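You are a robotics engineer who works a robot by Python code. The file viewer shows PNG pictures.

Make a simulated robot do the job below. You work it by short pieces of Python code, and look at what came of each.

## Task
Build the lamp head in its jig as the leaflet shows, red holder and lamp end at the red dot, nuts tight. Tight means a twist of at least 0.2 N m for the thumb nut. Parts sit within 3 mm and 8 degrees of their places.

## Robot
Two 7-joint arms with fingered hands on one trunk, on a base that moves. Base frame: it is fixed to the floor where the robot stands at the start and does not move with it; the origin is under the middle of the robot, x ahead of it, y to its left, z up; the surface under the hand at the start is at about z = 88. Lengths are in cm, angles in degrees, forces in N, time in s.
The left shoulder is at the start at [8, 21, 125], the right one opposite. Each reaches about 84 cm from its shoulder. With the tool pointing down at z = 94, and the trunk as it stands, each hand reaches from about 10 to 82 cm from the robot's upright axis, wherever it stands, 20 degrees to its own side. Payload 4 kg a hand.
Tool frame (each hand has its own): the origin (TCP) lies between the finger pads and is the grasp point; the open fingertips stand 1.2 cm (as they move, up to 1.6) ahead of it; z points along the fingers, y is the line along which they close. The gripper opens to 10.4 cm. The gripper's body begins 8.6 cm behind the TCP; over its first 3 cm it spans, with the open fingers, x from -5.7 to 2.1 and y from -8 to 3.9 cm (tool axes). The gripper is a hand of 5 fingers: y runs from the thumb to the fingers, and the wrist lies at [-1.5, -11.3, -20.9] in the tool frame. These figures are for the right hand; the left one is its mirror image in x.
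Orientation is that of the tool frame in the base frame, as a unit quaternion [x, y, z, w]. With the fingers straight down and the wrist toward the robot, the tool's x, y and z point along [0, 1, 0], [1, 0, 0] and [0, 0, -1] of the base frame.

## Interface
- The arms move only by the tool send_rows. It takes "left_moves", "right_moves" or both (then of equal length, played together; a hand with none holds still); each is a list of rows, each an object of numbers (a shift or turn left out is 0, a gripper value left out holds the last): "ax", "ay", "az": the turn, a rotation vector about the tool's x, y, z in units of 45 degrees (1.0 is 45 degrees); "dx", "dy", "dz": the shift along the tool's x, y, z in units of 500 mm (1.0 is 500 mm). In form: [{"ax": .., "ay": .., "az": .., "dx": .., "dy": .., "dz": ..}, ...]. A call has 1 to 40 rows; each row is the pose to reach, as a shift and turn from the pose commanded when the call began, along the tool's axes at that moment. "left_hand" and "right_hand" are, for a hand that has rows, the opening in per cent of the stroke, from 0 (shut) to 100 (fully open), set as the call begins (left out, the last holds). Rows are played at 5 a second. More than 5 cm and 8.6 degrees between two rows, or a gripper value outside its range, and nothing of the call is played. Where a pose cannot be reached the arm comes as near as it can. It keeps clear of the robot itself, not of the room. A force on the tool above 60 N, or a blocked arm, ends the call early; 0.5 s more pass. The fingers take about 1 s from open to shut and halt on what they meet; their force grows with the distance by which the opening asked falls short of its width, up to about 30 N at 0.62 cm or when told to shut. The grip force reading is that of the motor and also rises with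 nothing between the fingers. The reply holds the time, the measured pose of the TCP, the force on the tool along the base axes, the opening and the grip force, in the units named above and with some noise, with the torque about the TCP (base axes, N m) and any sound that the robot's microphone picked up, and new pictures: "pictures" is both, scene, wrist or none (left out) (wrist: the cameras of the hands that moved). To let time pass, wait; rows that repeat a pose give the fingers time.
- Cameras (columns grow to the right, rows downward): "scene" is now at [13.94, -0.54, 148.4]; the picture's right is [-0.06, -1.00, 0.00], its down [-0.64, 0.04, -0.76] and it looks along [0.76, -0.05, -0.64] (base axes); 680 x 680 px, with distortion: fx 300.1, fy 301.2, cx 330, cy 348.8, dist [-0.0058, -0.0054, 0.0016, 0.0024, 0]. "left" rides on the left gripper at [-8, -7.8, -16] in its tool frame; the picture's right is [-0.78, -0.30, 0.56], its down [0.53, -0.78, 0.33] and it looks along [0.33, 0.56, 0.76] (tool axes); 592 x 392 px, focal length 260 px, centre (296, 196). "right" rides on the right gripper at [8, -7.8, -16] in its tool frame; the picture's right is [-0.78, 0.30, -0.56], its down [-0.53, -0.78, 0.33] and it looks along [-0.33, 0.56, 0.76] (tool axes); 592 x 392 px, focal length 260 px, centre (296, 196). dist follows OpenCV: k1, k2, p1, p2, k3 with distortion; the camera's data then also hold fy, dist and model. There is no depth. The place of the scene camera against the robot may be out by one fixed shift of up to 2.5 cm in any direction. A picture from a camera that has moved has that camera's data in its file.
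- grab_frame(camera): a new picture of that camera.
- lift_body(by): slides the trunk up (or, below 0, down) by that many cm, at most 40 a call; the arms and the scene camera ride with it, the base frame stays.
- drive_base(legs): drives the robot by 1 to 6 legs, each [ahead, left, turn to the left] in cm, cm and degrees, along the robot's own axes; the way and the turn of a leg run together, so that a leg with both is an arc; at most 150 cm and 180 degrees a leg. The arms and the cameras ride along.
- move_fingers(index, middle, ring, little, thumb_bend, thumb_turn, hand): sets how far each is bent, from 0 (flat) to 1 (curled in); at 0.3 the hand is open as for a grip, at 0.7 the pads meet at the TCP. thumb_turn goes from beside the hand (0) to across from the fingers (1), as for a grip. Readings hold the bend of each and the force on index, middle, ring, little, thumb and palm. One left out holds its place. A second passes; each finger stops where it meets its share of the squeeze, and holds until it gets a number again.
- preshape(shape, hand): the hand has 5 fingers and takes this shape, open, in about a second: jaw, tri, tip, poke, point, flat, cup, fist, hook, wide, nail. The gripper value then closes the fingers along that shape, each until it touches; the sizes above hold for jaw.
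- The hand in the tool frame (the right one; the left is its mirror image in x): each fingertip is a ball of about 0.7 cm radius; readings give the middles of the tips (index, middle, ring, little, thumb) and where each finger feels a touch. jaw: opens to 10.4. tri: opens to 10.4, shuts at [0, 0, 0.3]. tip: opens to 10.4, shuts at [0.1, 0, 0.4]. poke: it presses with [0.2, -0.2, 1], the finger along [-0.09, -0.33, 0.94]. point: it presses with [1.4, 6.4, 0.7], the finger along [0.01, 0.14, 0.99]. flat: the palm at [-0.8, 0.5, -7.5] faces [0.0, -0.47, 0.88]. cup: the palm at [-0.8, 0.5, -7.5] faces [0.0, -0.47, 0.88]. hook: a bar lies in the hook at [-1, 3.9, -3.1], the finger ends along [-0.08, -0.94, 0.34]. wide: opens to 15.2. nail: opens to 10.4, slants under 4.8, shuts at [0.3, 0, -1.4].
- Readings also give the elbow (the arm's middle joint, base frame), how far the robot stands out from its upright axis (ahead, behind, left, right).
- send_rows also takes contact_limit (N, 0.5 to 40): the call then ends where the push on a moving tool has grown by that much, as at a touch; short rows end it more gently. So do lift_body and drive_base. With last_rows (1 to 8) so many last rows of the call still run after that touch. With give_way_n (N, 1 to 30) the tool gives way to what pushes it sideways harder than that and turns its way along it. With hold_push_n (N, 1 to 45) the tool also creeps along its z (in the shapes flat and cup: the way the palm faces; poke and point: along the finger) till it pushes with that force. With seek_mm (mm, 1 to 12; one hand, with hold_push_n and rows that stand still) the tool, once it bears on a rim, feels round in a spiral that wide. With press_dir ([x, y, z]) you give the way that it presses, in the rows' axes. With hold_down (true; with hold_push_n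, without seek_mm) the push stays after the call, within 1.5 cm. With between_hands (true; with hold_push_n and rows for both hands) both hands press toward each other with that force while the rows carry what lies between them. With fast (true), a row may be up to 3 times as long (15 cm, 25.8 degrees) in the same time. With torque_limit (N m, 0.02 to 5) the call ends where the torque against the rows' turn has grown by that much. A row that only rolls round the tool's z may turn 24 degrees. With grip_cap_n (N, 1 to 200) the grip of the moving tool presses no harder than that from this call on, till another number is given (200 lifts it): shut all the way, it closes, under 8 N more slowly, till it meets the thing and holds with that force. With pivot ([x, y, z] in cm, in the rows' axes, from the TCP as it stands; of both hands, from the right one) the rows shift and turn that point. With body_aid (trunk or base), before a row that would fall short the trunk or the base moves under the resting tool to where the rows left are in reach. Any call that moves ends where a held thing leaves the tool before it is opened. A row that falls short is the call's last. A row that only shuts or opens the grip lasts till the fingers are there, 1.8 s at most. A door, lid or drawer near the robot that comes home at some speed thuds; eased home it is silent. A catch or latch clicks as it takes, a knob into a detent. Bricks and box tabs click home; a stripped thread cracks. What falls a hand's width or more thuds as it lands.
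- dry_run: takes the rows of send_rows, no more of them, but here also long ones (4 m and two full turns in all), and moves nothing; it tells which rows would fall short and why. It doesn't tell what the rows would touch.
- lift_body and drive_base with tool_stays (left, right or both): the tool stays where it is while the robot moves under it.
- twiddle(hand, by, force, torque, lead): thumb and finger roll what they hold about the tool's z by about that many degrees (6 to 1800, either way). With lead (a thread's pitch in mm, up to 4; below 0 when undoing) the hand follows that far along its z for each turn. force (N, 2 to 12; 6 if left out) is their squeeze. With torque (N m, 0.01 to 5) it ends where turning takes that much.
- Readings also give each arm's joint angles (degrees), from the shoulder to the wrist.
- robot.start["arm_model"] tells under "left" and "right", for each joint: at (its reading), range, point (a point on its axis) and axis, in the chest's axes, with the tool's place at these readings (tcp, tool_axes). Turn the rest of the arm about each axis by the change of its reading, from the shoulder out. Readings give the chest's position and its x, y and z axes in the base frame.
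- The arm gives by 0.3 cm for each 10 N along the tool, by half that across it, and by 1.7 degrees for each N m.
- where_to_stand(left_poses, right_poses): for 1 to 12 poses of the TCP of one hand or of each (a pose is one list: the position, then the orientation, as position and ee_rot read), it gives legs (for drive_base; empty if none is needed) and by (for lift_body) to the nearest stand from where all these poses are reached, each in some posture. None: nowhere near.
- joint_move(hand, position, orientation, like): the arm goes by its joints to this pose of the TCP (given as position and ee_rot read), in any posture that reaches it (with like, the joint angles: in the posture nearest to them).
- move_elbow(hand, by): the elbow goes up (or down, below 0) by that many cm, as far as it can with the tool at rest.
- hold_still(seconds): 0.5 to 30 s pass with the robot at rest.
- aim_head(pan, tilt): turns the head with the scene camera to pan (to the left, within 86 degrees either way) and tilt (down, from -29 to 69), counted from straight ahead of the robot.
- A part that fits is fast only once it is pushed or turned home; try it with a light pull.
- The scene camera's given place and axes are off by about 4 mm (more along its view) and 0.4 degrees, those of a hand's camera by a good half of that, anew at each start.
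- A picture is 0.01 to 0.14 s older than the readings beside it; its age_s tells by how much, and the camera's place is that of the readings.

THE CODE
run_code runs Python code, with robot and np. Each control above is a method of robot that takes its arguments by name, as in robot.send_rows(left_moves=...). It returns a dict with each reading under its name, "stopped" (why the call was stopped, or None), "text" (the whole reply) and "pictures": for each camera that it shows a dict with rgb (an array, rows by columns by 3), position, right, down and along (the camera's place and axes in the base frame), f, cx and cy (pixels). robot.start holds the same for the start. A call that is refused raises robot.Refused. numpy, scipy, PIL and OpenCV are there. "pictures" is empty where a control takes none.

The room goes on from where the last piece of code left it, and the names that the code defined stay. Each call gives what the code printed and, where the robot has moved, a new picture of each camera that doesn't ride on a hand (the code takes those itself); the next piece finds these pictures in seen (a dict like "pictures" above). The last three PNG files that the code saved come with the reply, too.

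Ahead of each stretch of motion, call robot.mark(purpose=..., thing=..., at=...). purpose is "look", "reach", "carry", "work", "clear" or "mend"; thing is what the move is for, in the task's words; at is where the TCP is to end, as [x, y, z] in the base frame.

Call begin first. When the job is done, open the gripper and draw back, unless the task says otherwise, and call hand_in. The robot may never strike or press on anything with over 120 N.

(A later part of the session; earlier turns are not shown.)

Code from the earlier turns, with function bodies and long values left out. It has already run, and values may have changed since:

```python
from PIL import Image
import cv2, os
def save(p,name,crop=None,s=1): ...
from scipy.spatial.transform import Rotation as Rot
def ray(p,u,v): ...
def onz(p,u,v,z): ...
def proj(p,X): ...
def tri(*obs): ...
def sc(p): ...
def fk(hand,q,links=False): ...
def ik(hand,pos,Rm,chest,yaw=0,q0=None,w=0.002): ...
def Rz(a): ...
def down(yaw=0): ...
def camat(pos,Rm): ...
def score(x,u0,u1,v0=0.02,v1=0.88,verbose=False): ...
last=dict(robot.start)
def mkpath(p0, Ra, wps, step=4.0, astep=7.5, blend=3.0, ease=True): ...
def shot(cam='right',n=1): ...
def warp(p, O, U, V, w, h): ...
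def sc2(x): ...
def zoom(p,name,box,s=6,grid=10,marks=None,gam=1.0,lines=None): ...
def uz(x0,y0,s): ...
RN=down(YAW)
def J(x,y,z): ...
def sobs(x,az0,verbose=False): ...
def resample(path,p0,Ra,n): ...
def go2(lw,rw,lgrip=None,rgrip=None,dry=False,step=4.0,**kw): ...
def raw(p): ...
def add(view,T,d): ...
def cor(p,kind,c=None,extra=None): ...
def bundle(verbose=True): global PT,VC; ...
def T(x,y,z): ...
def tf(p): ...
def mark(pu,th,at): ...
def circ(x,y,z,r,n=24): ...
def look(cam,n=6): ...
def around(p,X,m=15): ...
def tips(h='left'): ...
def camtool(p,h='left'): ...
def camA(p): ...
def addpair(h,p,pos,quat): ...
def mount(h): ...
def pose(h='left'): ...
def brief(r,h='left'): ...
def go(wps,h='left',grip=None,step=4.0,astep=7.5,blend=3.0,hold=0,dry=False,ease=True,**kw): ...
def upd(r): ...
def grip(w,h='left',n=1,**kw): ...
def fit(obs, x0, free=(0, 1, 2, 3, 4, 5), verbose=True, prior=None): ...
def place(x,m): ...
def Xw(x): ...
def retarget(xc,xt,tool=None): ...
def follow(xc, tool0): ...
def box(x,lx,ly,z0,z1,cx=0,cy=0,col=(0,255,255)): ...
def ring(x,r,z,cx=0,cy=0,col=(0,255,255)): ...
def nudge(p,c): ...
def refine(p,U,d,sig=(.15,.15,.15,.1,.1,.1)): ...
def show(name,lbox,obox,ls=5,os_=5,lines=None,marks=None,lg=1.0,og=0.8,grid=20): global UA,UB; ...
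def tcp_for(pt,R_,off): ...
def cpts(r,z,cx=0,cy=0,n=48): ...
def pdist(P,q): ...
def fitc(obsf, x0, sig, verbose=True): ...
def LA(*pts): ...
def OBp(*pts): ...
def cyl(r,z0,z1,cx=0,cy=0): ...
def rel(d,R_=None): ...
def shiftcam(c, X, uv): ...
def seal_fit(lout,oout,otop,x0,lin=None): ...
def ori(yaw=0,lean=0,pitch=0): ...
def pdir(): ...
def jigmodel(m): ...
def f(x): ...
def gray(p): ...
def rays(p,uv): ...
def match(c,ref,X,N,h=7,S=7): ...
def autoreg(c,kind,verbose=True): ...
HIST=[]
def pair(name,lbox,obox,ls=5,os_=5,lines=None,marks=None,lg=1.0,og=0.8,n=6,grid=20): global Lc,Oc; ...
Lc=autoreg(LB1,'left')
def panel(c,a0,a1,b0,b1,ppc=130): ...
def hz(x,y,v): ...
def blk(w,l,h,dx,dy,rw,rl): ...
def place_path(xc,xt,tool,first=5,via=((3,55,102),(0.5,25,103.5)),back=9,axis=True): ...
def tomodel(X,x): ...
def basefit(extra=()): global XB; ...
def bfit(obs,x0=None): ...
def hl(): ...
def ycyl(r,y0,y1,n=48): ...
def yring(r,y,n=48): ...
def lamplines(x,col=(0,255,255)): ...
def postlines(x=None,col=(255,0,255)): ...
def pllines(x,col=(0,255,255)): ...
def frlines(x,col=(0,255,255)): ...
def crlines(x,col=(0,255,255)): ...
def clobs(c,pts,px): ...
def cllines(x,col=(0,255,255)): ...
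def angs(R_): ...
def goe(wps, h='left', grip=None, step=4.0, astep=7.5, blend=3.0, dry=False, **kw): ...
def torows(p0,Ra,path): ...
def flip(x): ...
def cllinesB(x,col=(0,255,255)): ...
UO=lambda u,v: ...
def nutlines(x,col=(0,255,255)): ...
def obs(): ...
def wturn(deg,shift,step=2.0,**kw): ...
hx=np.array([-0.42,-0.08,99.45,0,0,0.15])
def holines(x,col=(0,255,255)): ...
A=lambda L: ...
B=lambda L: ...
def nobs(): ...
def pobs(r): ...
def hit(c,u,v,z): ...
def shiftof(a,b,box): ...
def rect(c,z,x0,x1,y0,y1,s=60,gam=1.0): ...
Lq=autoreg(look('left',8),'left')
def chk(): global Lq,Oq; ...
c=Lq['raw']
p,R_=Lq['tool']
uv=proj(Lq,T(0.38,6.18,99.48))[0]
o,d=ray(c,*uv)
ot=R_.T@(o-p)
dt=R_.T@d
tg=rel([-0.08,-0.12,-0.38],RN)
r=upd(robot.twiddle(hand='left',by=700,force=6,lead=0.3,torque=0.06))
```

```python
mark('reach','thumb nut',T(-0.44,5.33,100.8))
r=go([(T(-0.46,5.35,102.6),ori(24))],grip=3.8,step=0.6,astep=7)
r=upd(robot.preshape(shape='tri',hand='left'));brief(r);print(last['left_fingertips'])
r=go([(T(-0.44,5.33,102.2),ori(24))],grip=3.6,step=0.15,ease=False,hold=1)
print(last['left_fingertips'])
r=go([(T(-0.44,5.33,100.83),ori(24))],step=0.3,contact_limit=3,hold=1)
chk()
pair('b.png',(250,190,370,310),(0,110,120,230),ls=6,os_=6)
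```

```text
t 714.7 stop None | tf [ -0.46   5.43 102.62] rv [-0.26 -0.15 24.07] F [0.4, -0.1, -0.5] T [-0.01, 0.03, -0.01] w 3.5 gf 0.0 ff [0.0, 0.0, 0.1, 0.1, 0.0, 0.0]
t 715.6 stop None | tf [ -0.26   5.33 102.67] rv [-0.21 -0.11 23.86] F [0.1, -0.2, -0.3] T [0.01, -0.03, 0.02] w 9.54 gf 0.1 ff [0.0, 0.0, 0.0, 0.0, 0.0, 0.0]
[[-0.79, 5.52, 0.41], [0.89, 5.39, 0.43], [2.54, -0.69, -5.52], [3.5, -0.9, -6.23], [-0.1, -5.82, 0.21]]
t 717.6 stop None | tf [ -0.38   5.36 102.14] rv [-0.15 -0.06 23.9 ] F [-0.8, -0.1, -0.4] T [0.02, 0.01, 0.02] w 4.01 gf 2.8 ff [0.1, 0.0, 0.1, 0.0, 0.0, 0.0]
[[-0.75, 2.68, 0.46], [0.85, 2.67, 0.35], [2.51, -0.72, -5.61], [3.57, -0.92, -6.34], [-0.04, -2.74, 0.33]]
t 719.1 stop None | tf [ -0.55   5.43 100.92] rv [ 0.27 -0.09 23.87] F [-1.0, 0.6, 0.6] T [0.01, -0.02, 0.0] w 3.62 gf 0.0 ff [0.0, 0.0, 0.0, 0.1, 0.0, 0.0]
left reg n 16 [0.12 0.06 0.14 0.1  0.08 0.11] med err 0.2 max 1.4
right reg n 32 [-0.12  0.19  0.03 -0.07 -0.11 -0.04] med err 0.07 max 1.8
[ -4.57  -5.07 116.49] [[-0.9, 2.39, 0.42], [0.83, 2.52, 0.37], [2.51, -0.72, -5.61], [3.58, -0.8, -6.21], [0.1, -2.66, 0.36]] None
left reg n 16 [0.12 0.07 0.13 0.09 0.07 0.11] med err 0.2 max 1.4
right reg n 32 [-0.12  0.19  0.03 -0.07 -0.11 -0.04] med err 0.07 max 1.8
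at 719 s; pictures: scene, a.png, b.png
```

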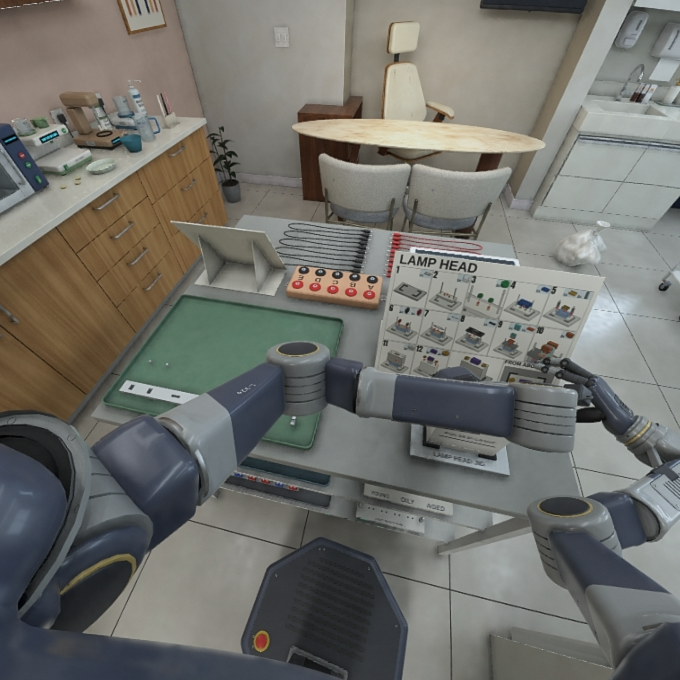

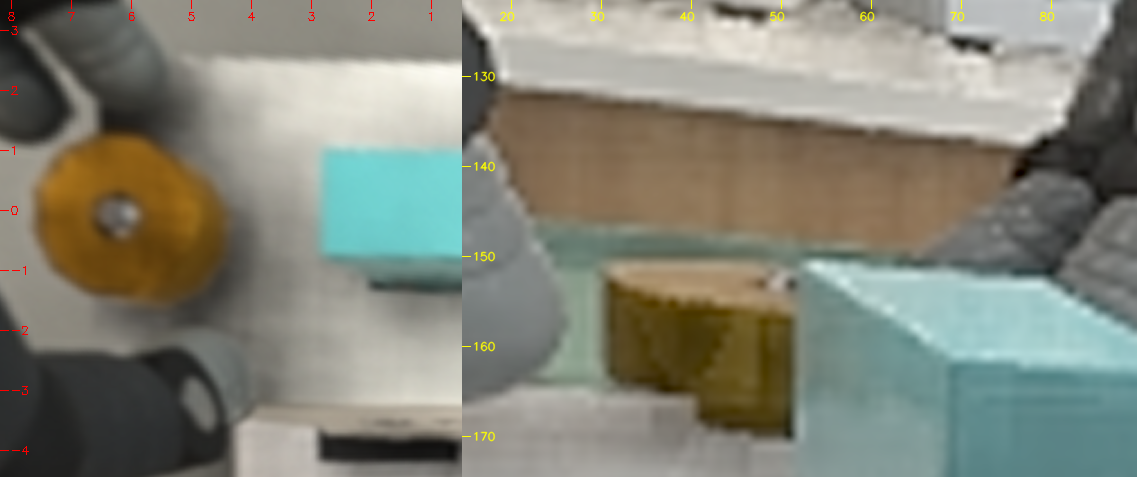

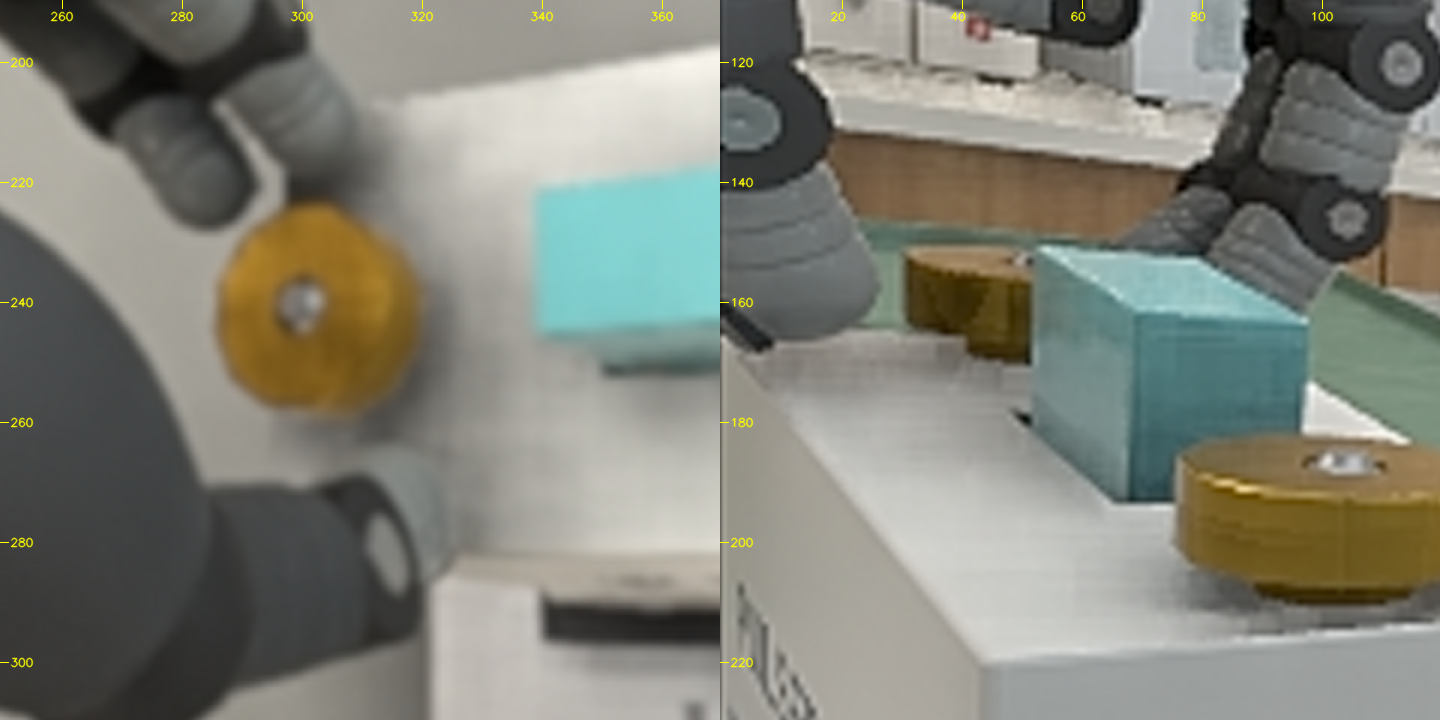

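```python
def intool(c,uv,zs):
    p,R_=c['tool'];o,d=ray(c['raw'],*uv);ot=R_.T@(o-p);dt=R_.T@d
    for zt in zs:print('in tool',ot+dt*(zt-ot[2])/dt[2])
intool(Lc,(299.9,240.5),(-0.05,0.05,0.15))
Image.fromarray(np.hstack([zoom(HIST[k][0],None,(270,210,340,280),6,10) for k in (60,61,62,-1)])).save('a.png')
for k in (60,61,62):print(HIST[k][0]['tips'][[0,1,4]])
```

```text
in tool [-0.07  0.22 -0.05]
in tool [-0.02  0.27  0.05]
in tool [0.03 0.32 0.15]
[[-0.91  1.58  0.37]
 [ 0.94  1.52  0.41]
 [-0.03 -1.62  0.36]]
[[-0.91  1.58  0.37]
 [ 1.07  1.4   0.36]
 [-0.24 -1.5   0.31]]
[[-0.91  1.58  0.37]
 [ 1.07  1.4   0.36]
 [-0.05 -1.6   0.19]]
at 719 s; pictures: a.png
```

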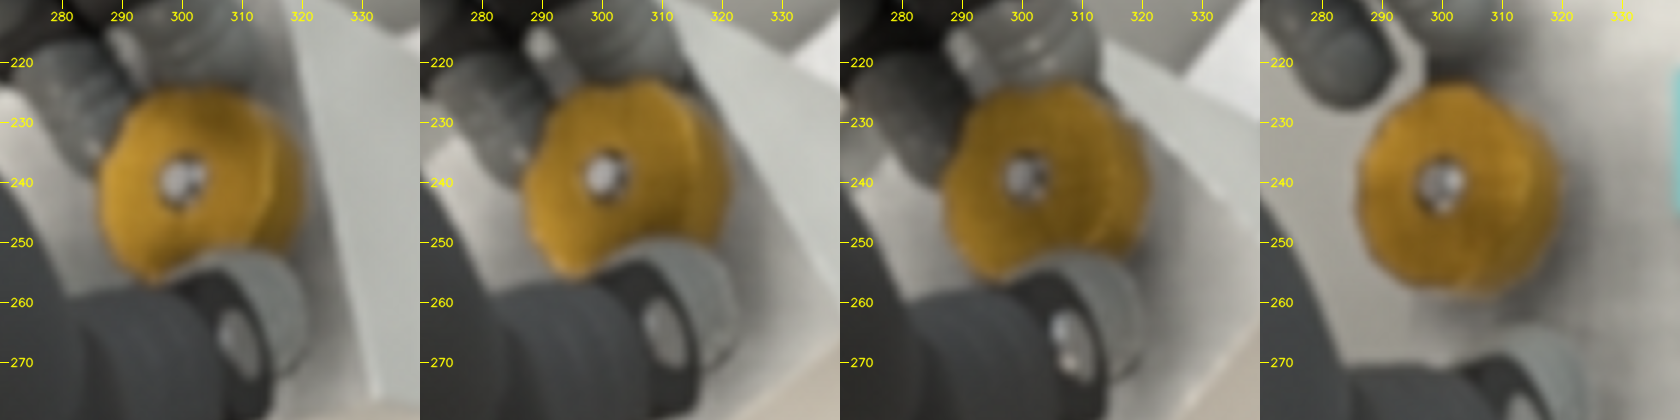

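```python
mark('work','thumb nut',pose()[0])
r=grip(0,n=4,grip_cap_n=20)
r=wturn(24,[0,0,0],torque_limit=0.24,contact_limit=5)
chk()
```

```text
t 721.2 stop None | tf [ -0.54   5.41 100.89] rv [ 0.28 -0.08 23.9 ] F [0.2, -0.7, -0.1] T [-0.01, 0.01, 0.01] w 1.97 gf 13.8 ff [6.6, 6.8, 0.0, 0.0, 12.7, 0.1]
   tips [[-0.83, 1.58, 0.39], [0.9, 1.58, 0.23], [2.53, -0.57, -6.33], [3.66, -0.54, -6.96], [-0.19, -1.62, 0.2]] 
   touch [[-0.68, 1.1, 0.38], [0.68, 1.18, 0.32], None, None, [0.0, -1.12, 0.17]]
t 723.9 stop stopped in row 11 (left hand): the force on the tool changed by as much as was asked; the commanded pose now lies on the row's line, as far along as the tool got | tf [ -0.46   5.6  100.88] rv [ 0.16 -0.06  6.24] F [-0.5, 2.3, -0.1] T [0.01, 0.0, 0.09] w 1.76 gf 20.0 ff [10.3, 10.0, 0.0, 0.0, 17.0, 0.0]
   > stopped in row 11 (left hand): the force on the tool changed by as much as was asked; the commanded pose now lies on the row's line, as far along as the tool got
[[-0.91, 1.62, 0.37], [0.9, 1.44, 0.28], [2.52, -0.35, -6.62], [3.66, -0.54, -6.96], [0.05, -1.6, 0.22]] [[-0.75, 1.17, 0.39], [0.62, 1.02, 0.29], None, None, [-0.05, -1.06, 0.21]]
left reg n 16 [0.09 0.05 0.1  0.11 0.09 0.06] med err 0.14 max 2.3
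right reg n 32 [-0.12  0.2   0.01 -0.08 -0.11 -0.04] med err 0.08 max 2.0
[ -7.51  -3.2  116.5 ] [[-0.91, 1.62, 0.37], [0.9, 1.44, 0.28], [2.52, -0.35, -6.62], [3.66, -0.54, -6.96], [0.05, -1.6, 0.22]] [[-0.75, 1.17, 0.39], [0.62, 1.02, 0.29], None, None, [-0.05, -1.06, 0.21]]
at 724 s; pictures: scene, a.png
```

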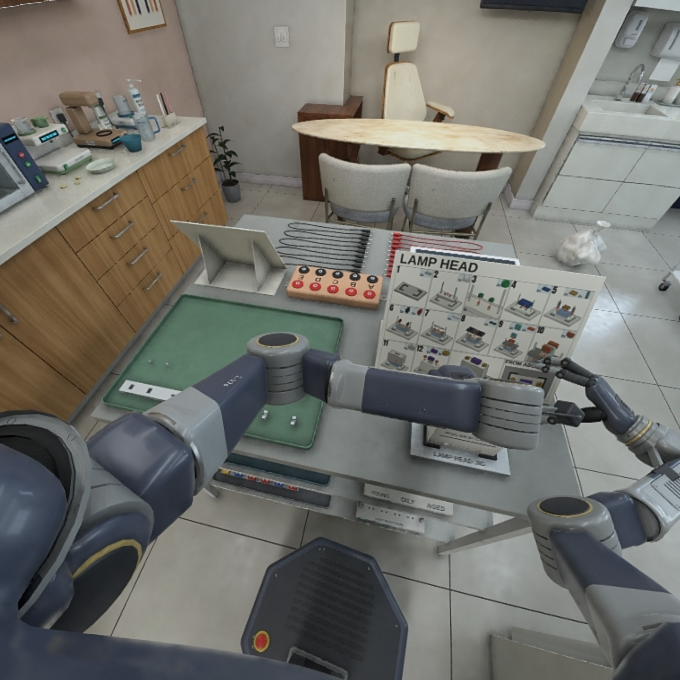

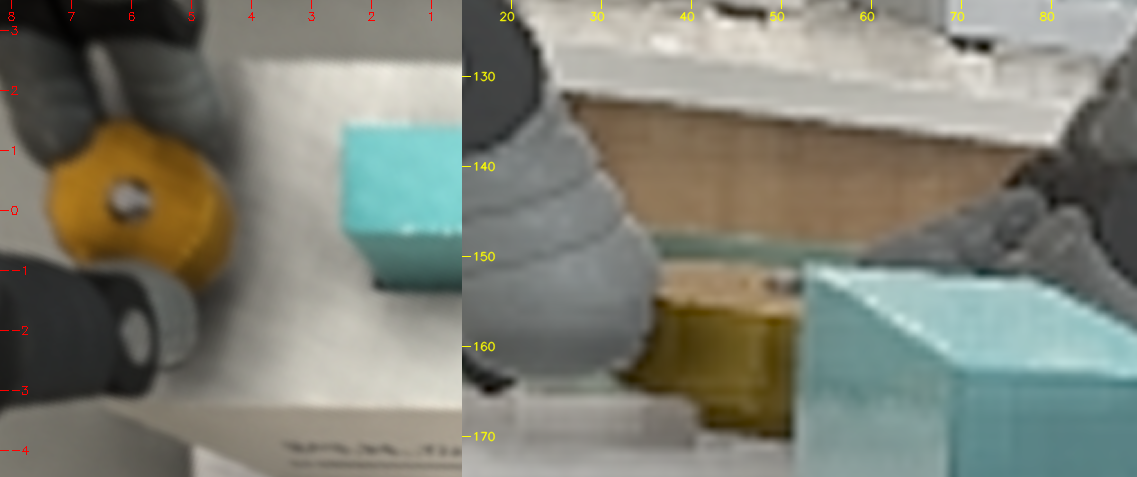

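```python
r=wturn(24,[0,0.03,0],torque_limit=0.2,contact_limit=6,step=2.0)
chk()
```

```text
t 726.8 stop None | tf [ -0.51   5.44 100.85] rv [  0.01  -0.04 -17.61] F [1.0, 2.0, -0.3] T [0.03, 0.01, 0.18] w 1.8 gf 20.7 ff [11.7, 10.2, 0.0, 0.1, 17.3, 0.1]
[[-0.77, 1.68, 0.44], [1.01, 1.31, 0.34], [2.52, -0.35, -6.62], [3.66, -0.54, -6.96], [-0.22, -1.54, 0.19]] [[-0.56, 1.34, 0.41], [0.63, 0.99, 0.32], None, None, [-0.22, -1.14, 0.13]]
left reg n 16 [ 0.05 -0.03  0.31 -0.06  0.07  0.15] med err 0.17 max 2.4
right reg n 32 [-0.1   0.22  0.02 -0.08 -0.1  -0.04] med err 0.08 max 2.0
[-10.33   0.39 116.53] [[-0.77, 1.68, 0.44], [1.01, 1.31, 0.34], [2.52, -0.35, -6.62], [3.66, -0.54, -6.96], [-0.22, -1.54, 0.19]] [[-0.56, 1.34, 0.41], [0.63, 0.99, 0.32], None, None, [-0.22, -1.14, 0.13]]
at 727 s; pictures: scene, a.png
```

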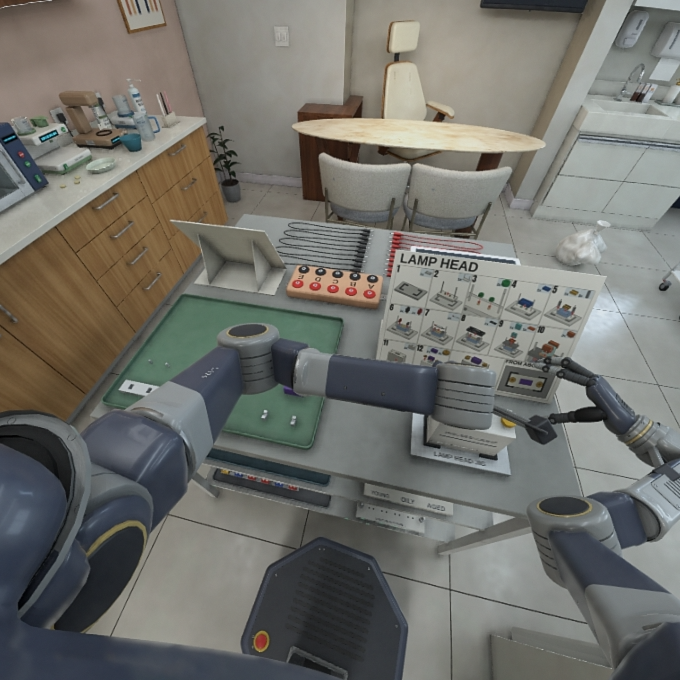

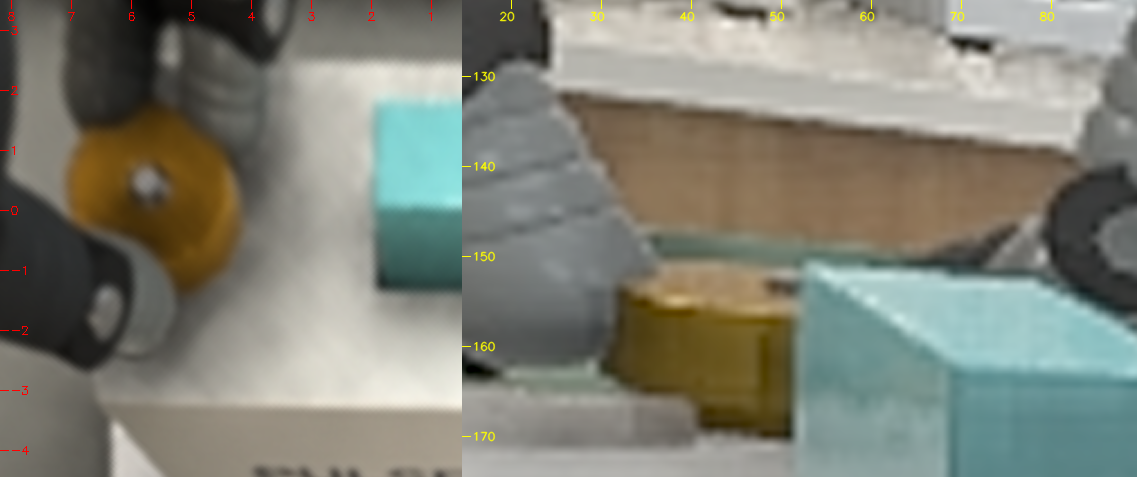

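```python
r=wturn(24,[0.01,0.02,0],torque_limit=0.16,contact_limit=6,step=2.0)
chk()
print(last.get('left_mean force'))
```

```text
t 729.5 stop None | tf [ -0.47   5.48 100.78] rv [  0.14  -0.16 -41.39] F [2.1, 1.4, 1.3] T [0.0, -0.02, 0.24] w 1.69 gf 19.6 ff [12.8, 12.7, 0.0, 0.0, 18.8, 0.0]
[[-0.77, 1.68, 0.44], [0.9, 1.46, 0.3], [2.52, -0.35, -6.62], [3.66, -0.54, -6.96], [0.0, -1.61, 0.3]] [[-0.57, 1.26, 0.42], [0.65, 1.13, 0.31], None, None, [-0.06, -1.0, 0.3]]
left reg n 16 [ 0.06 -0.03  0.16 -0.09  0.11  0.15] med err 0.13 max 3.2
right reg n 32 [-0.11  0.22  0.02 -0.09 -0.1  -0.04] med err 0.08 max 2.2
[-11.52   4.85 116.43] [[-0.77, 1.68, 0.44], [0.9, 1.46, 0.3], [2.52, -0.35, -6.62], [3.66, -0.54, -6.96], [0.0, -1.61, 0.3]] [[-0.57, 1.26, 0.42], [0.65, 1.13, 0.31], None, None, [-0.06, -1.0, 0.3]]
None
at 730 s; pictures: scene, a.png
```

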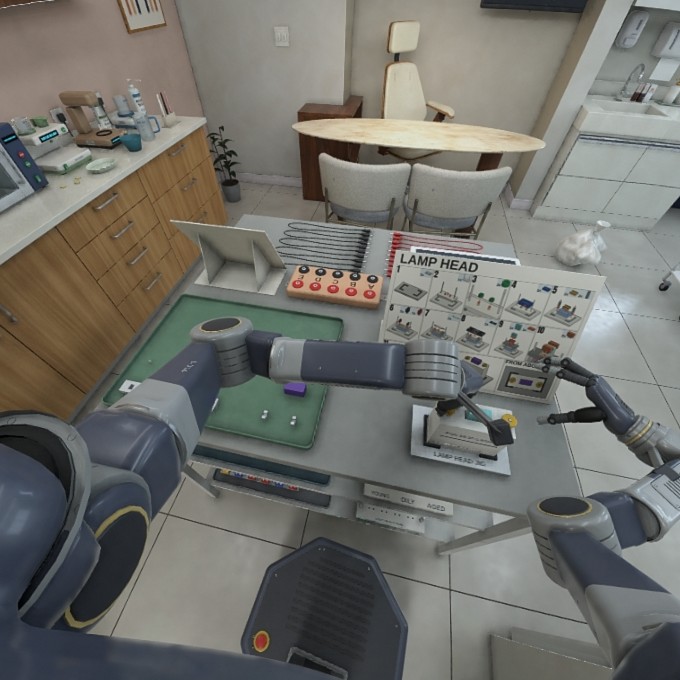

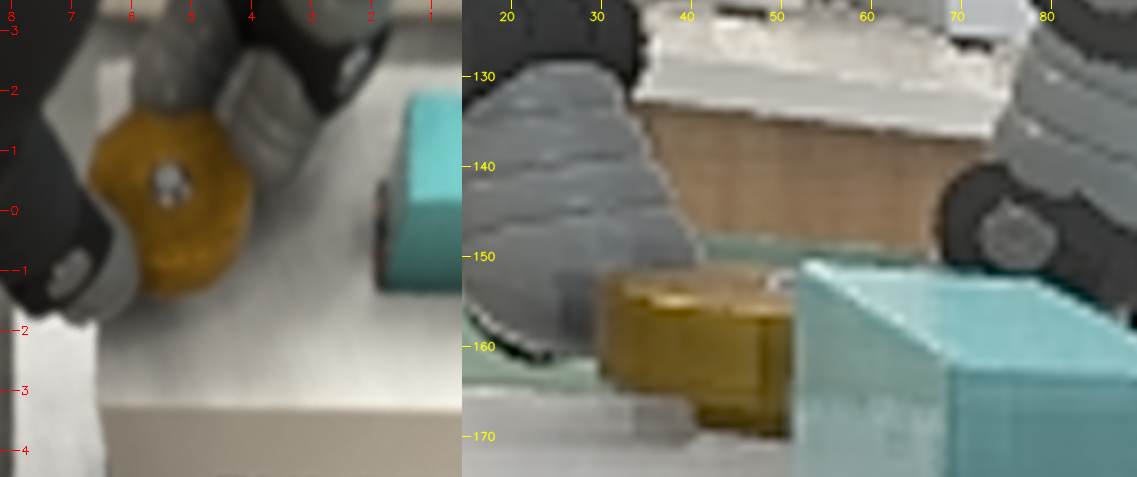

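```python
r=wturn(7,[0.01,0.01,0],torque_limit=0.12,contact_limit=4,step=1.0)
print(r['text'].split('left_ft_torque')[1][:30])
chk()
```

```text
t 731.2 stop None | tf [ -0.41   5.51 100.91] rv [  0.35  -0.28 -48.42] F [3.0, 0.4, 0.9] T [-0.04, -0.02, 0.23] w 1.67 gf 19.8 ff [12.5, 14.0, 0.0, 0.0, 18.8, 0.1]
[[-0.77, 1.68, 0.44], [0.9, 1.46, 0.3], [2.52, -0.35, -6.62], [3.66, -0.54, -6.96], [0.0, -1.61, 0.3]] [[-0.53, 1.37, 0.4], [0.6, 1.13, 0.31], None, None, [0.09, -0.99, 0.31]]
: [-0.04, -0.02, 0.23]
left_gr
left reg n 16 [0.02 0.03 0.17 0.01 0.13 0.14] med err 0.14 max 3.3
right reg n 32 [-0.09  0.22  0.01 -0.1  -0.1  -0.03] med err 0.09 max 2.3
[-11.59   6.18 116.46] [[-0.77, 1.68, 0.44], [0.9, 1.46, 0.3], [2.52, -0.35, -6.62], [3.66, -0.54, -6.96], [0.0, -1.61, 0.3]] [[-0.53, 1.37, 0.4], [0.6, 1.13, 0.31], None, None, [0.09, -0.99, 0.31]]
at 731 s; pictures: scene, a.png
```

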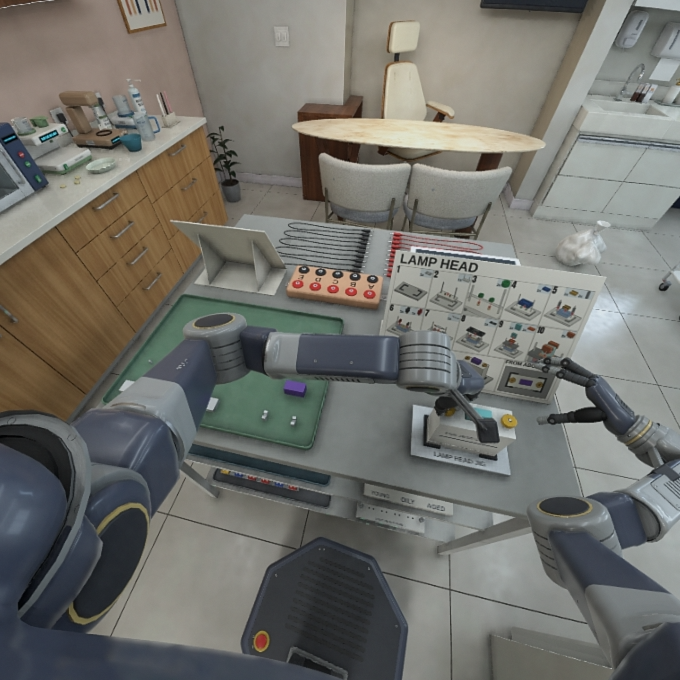

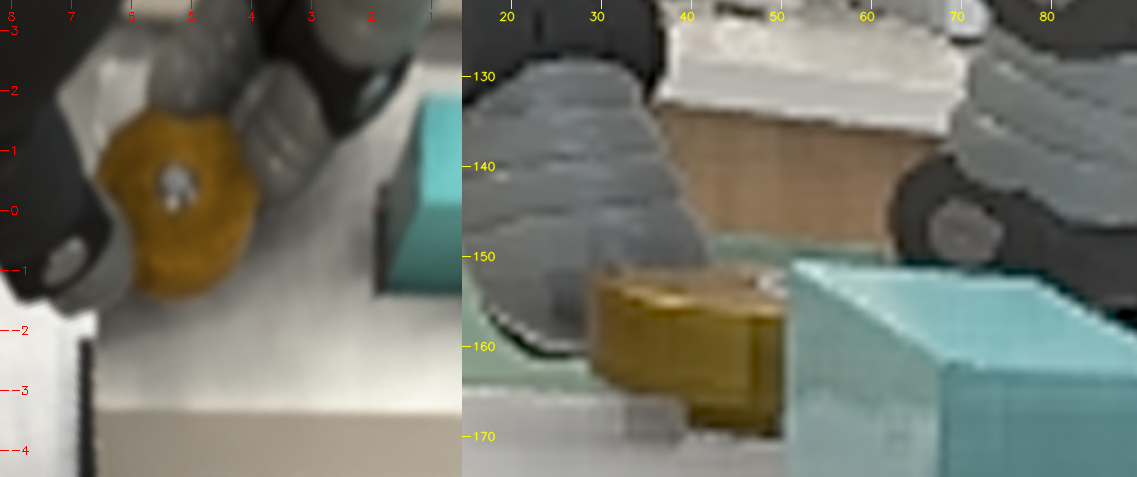

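```python
r=grip(2.6,n=1)
r=go([(T(-0.42,5.40,100.83),ori(2))],step=0.3,astep=7,contact_limit=4)
chk()
Lc=Lq
Image.fromarray(zoom(Lq,None,(270,210,340,280),8,10)).save('b.png')
```

```text
t 732.5 stop None | tf [ -0.53   5.56 100.94] rv [  0.38  -0.15 -48.78] F [-0.4, -0.2, -0.2] T [0.0, 0.0, 0.01] w 2.52 gf 0.1 ff [0.0, 0.2, 0.0, 0.1, 0.1, 0.1]
   tips [[-0.74, 1.99, 0.38], [0.86, 1.82, 0.34], [2.52, -0.35, -6.62], [3.66, -0.54, -6.96], [-0.03, -2.05, 0.31]] 
   touch [None, [0.56, 1.17, 0.31], None, None, None]
t 734.6 stop None | tf [ -0.49   5.39 100.75] rv [-0.61  0.17  1.95] F [-1.7, 0.4, 0.3] T [0.01, 0.01, 0.03] w 2.7 gf 0.1 ff [0.1, 0.0, 0.1, 0.1, 0.1, 0.0]
left reg n 17 [-0.01  0.02  0.23  0.01 -0.04  0.12] med err 0.23 max 2.5
right reg n 32 [-0.11  0.2   0.02 -0.08 -0.1  -0.04] med err 0.08 max 2.4
[ -7.95  -2.61 116.56] [[-0.79, 1.96, 0.38], [0.96, 1.98, 0.4], [2.52, -0.79, -5.48], [3.7, -0.9, -6.19], [0.02, -2.09, 0.31]] None
at 735 s; pictures: scene, a.png, b.png
```

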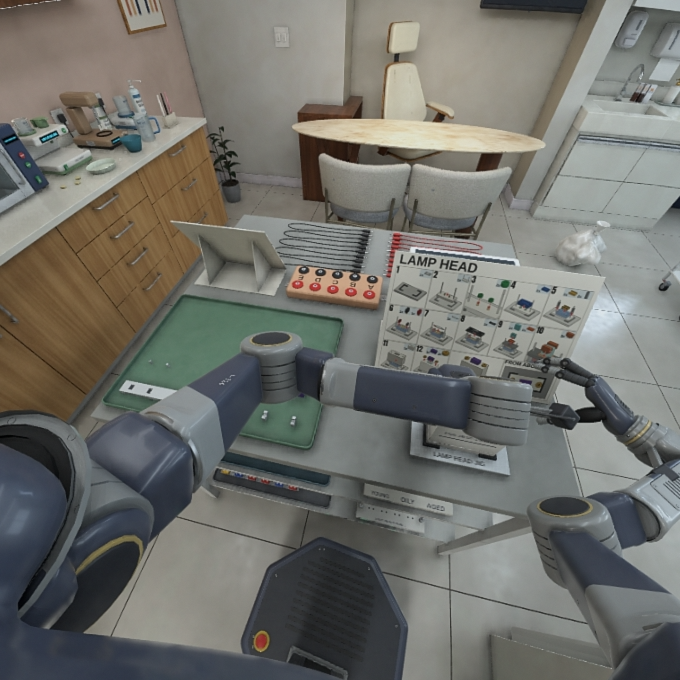

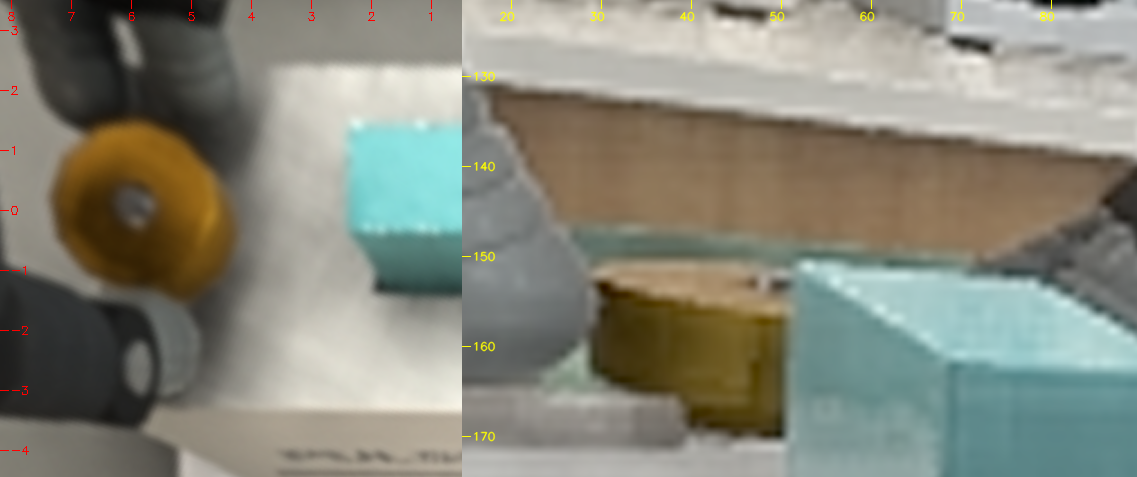

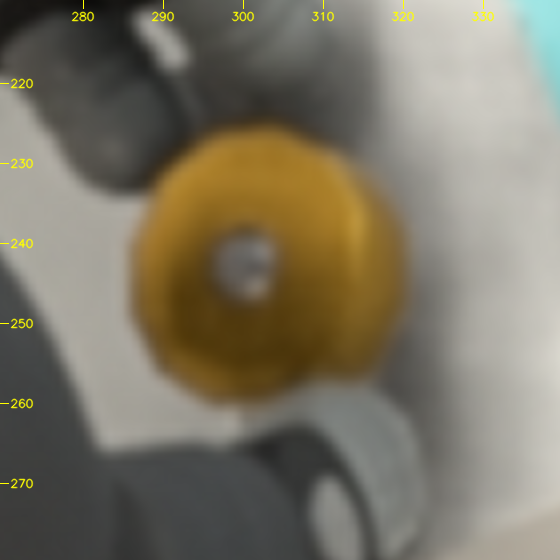

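```python
r=grip(0,n=4,grip_cap_n=20)
r=wturn(26,[0,0,0],torque_limit=0.31,contact_limit=6,step=2.0)
chk()
```

```text
t 736.1 stop None | tf [ -0.52   5.38 100.71] rv [-0.57  0.16  1.84] F [-0.7, 1.7, 0.6] T [-0.03, 0.03, 0.0] w 1.83 gf 13.8 ff [6.3, 6.2, 0.0, 0.0, 12.4, 0.1]
   tips [[-0.88, 1.42, 0.41], [0.89, 1.54, 0.32], [2.46, -0.68, -6.21], [3.53, -0.63, -6.78], [-0.02, -1.64, 0.26]] 
   touch [[-0.49, 1.14, 0.37], [0.49, 1.14, 0.36], None, None, [0.0, -1.18, 0.27]]
t 740.0 stop None | tf [ -0.59   5.34 100.83] rv [ -0.02   0.29 -23.64] F [-2.8, -1.1, -0.6] T [0.0, 0.01, 0.23] w 1.76 gf 19.9 ff [7.3, 10.6, 0.0, 0.0, 21.3, 0.0]
[[-0.88, 1.42, 0.41], [0.89, 1.54, 0.32], [2.55, -0.45, -6.61], [3.73, -0.5, -7.11], [-0.31, -1.53, 0.32]] [[-0.69, 1.0, 0.4], [0.76, 1.1, 0.28], None, None, [-0.12, -1.21, 0.23]]
left reg n 16 [ 0.12 -0.01  0.27  0.01 -0.03  0.24] med err 0.13 max 2.7
right reg n 32 [-0.12  0.2   0.03 -0.07 -0.11 -0.04] med err 0.09 max 2.1
[-10.72   1.22 116.49] [[-0.88, 1.42, 0.41], [0.89, 1.54, 0.32], [2.55, -0.45, -6.61], [3.73, -0.5, -7.11], [-0.31, -1.53, 0.32]] [[-0.69, 1.0, 0.4], [0.76, 1.1, 0.28], None, None, [-0.12, -1.21, 0.23]]
at 740 s; pictures: scene, a.png
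```

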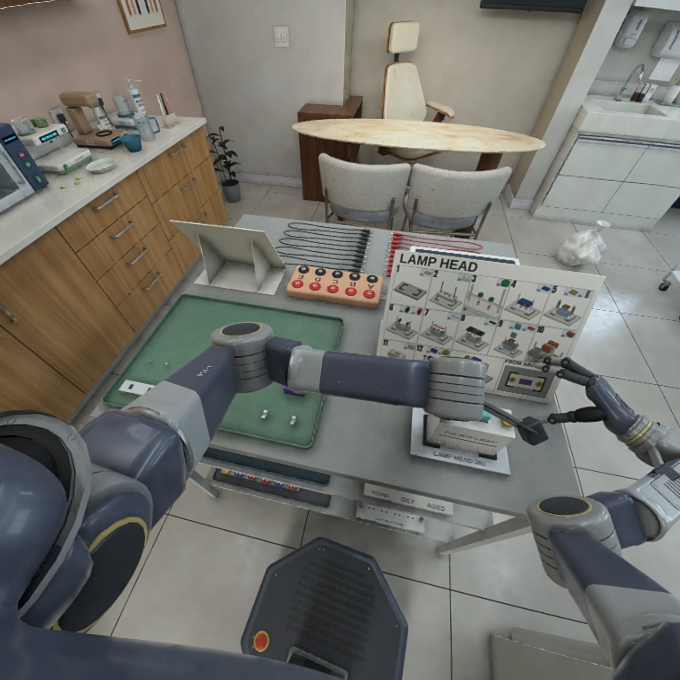

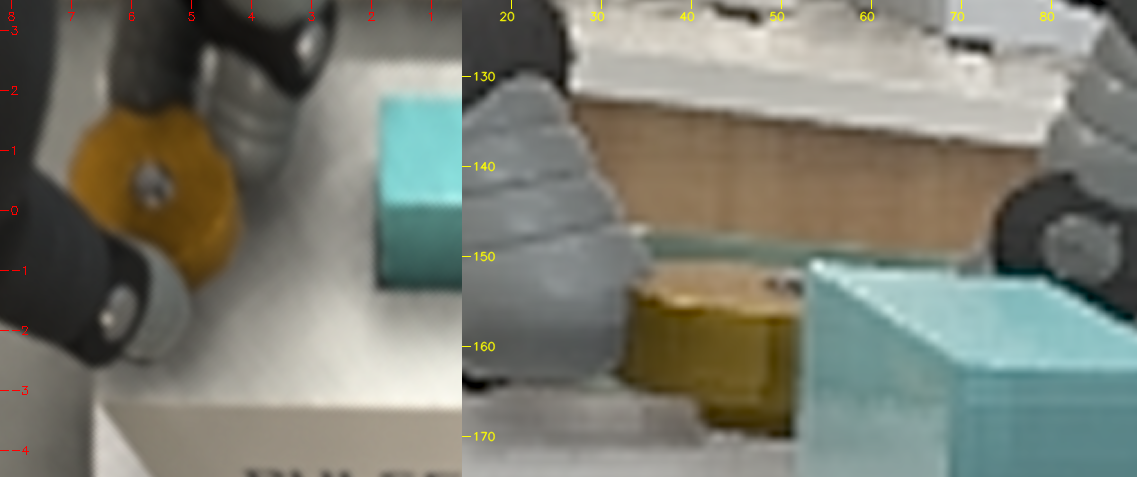

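```python
ks=list(range(len(HIST)-8,len(HIST)))
ks=[k for k in ks]
top=[];bot=[]
for k in ks:
    L_=HIST[k][0];e=np.degrees(Rot.from_matrix(L_['tool'][1]@RN.T).as_rotvec())[2]
    im=rect(L_,100.85,-2.3,1.3,3.5,7.1,95,0.9);cv2.putText(im,'%d yaw %.0f'%(k,e),(60,40),0,0.6,(255,255,0),1);top.append(im)
Image.fromarray(np.vstack([np.hstack(top[:4]),np.hstack(top[4:])])).save('a.png')
top=[zoom(HIST[k][0],None,(280,218,325,263),8,0,gam=0.9) for k in ks]
Image.fromarray(np.vstack([np.hstack(top[:4]),np.hstack(top[4:])])).save('b.png')
```

```text
at 740 s; pictures: a.png, b.png
```

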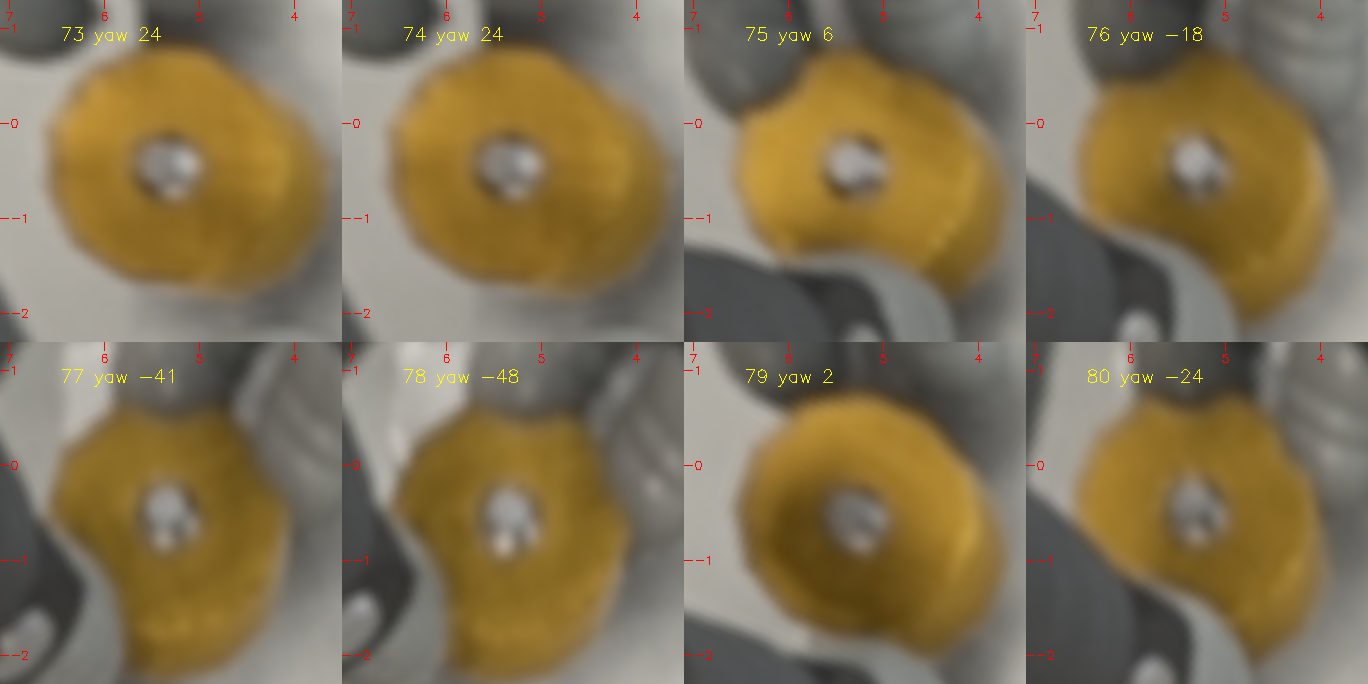

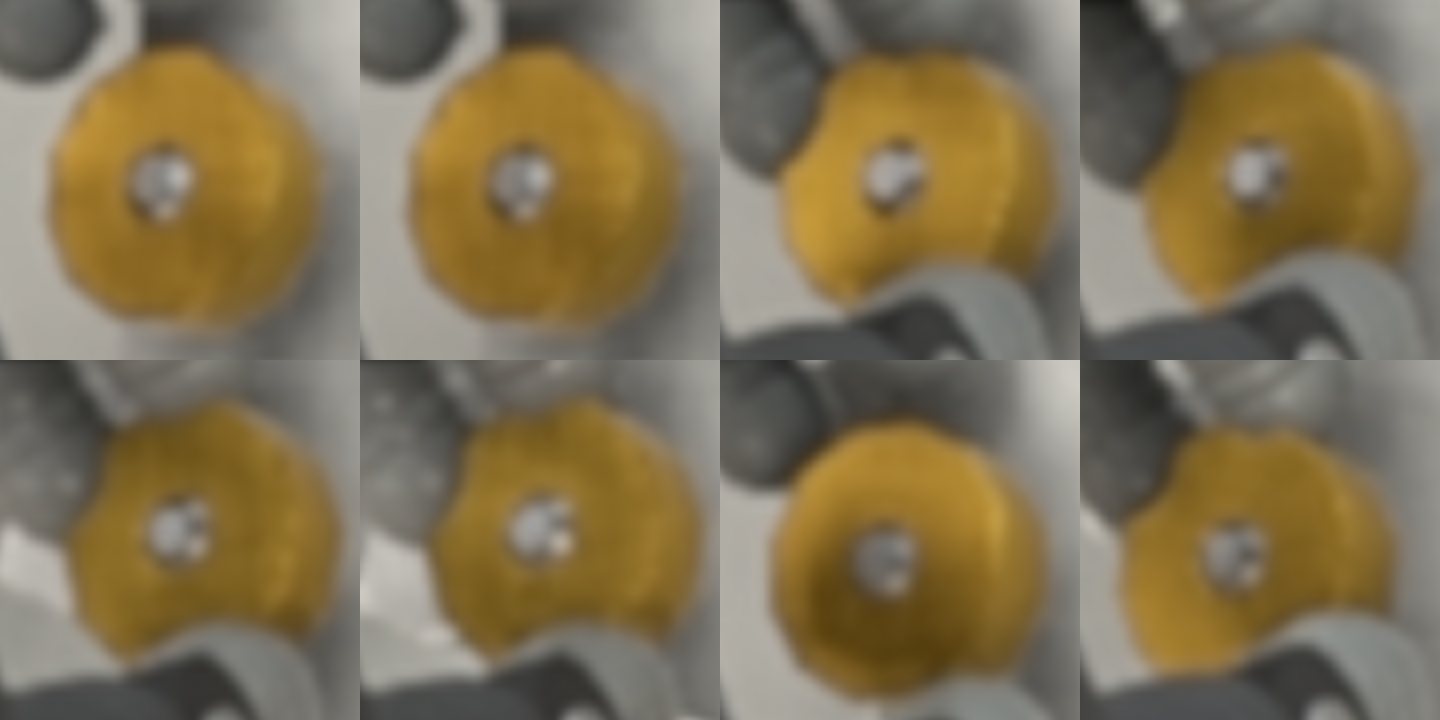

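```python
r=wturn(16,[-0.03,-0.01,0],torque_limit=0.1,contact_limit=5,step=2.0)
chk()
top=[zoom(HIST[k][0],None,(280,218,325,263),8,0,gam=0.9) for k in (-3,-2,-1)]
Image.fromarray(np.hstack(top)).save('b.png')
```

```text
t 742.0 stop None | tf [ -0.67   5.14 100.72] rv [ -0.19   0.06 -39.56] F [-1.7, -1.5, 0.0] T [0.0, 0.01, 0.26] w 1.84 gf 20.0 ff [4.9, 17.7, 0.0, 0.1, 22.3, 0.1]
[[-0.98, 1.26, 0.3], [0.76, 1.72, 0.35], [2.55, -0.45, -6.61], [3.73, -0.5, -7.11], [-0.19, -1.49, 0.17]] [[-0.49, 0.92, 0.32], [0.68, 1.33, 0.25], None, None, [-0.01, -1.06, 0.15]]
left reg n 16 [ 0.04 -0.07  0.18 -0.1   0.05  0.19] med err 0.16 max 3.0
right reg n 32 [-0.1   0.21  0.02 -0.08 -0.09 -0.04] med err 0.1 max 1.8
[-11.56   4.16 116.42] [[-0.98, 1.26, 0.3], [0.76, 1.72, 0.35], [2.55, -0.45, -6.61], [3.73, -0.5, -7.11], [-0.19, -1.49, 0.17]] [[-0.49, 0.92, 0.32], [0.68, 1.33, 0.25], None, None, [-0.01, -1.06, 0.15]]
at 742 s; pictures: scene, a.png, b.png
```

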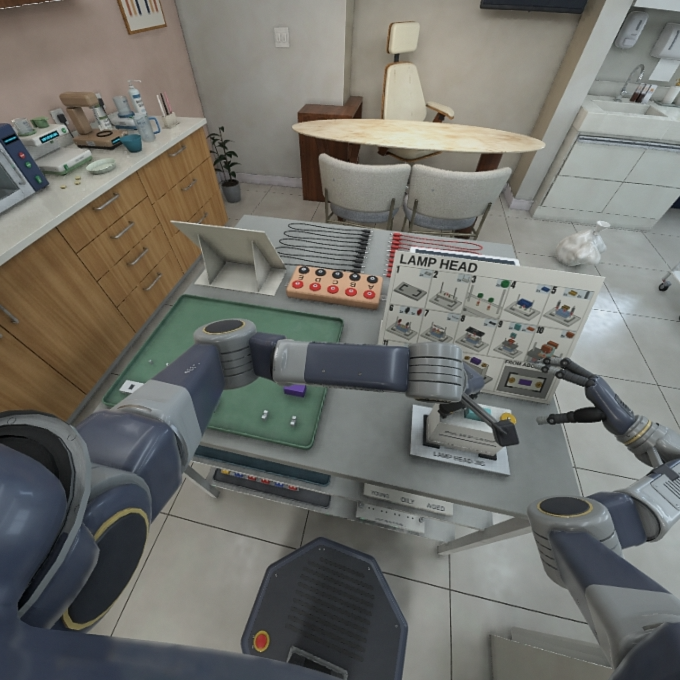

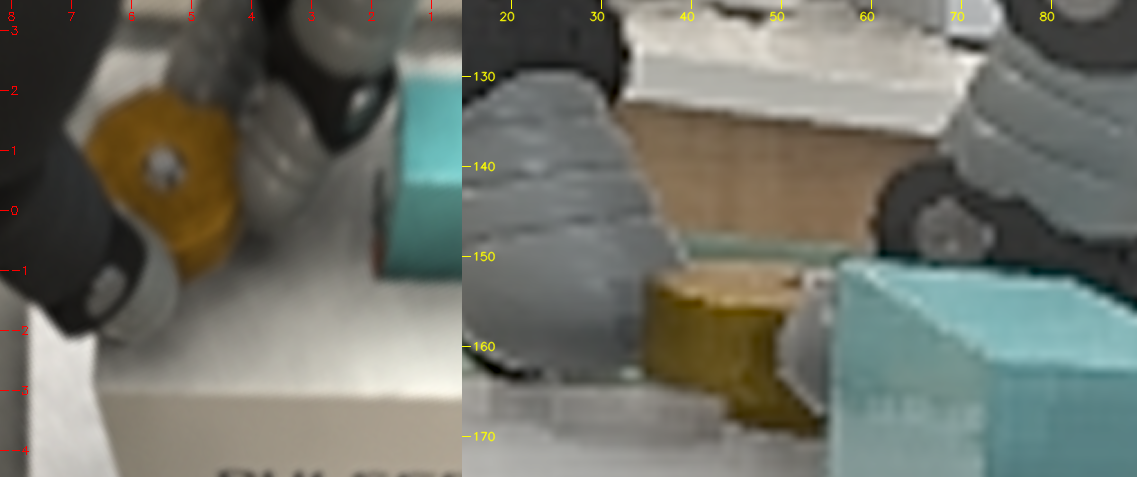

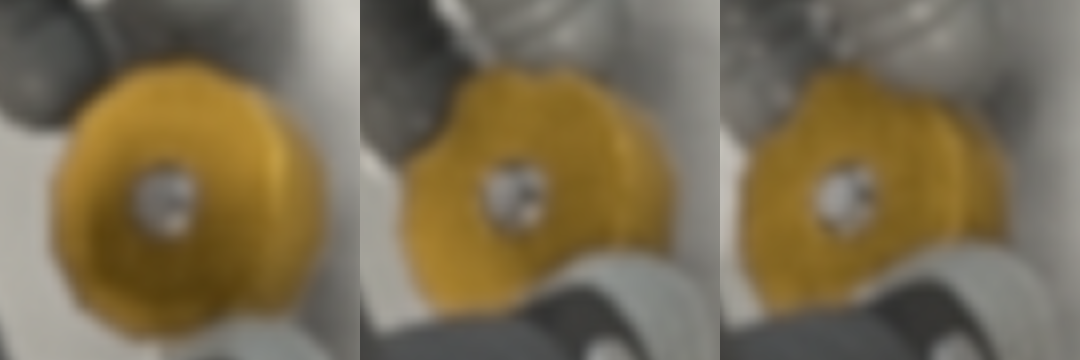

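```python
mark('clear','thumb nut',T(-0.3,6.0,104))
r=grip(2.6,n=1)
r=go([rel([0.1,0.15,1.2]),(T(-0.2,6.3,104.2),ori(-25))],step=0.7,blend=0.6,contact_limit=5)
pair('a.png',(200,150,440,390),(0,130,170,390),ls=3,os_=3,lines=holines(hx))
show('b.png',(200,150,440,390),(0,130,170,390),3,3)
```

```text
t 743.0 stop None | tf [ -0.42   5.3  100.77] rv [  0.02   0.18 -39.99] F [-0.8, -0.5, -0.7] T [0.04, -0.02, -0.03] w 2.68 gf 0.1 ff [0.4, 0.0, 0.0, 0.0, 0.8, 0.0]
   tips [[-1.07, 1.64, 0.24], [0.93, 1.93, 0.33], [2.55, -0.45, -6.61], [3.73, -0.5, -7.11], [-0.19, -1.96, 0.26]] 
   touch [[-0.71, 0.96, 0.3], None, None, None, [-0.06, -1.31, 0.21]]
t 745.1 stop None | tf [ -0.3    6.35 104.27] rv [ -0.23   0.41 -25.04] F [-0.4, -0.1, -0.1] T [0.03, 0.0, 0.02] w 2.6 gf 0.0 ff [0.1, 0.0, 0.0, 0.0, 0.1, 0.0]
left reg n 16 [0.07 0.   0.23 0.04 0.01 0.22] med err 0.16 max 2.9
right reg n 32 [-0.12  0.2   0.03 -0.07 -0.11 -0.04] med err 0.09 max 2.1
at 745 s; pictures: scene, a.png, b.png
```

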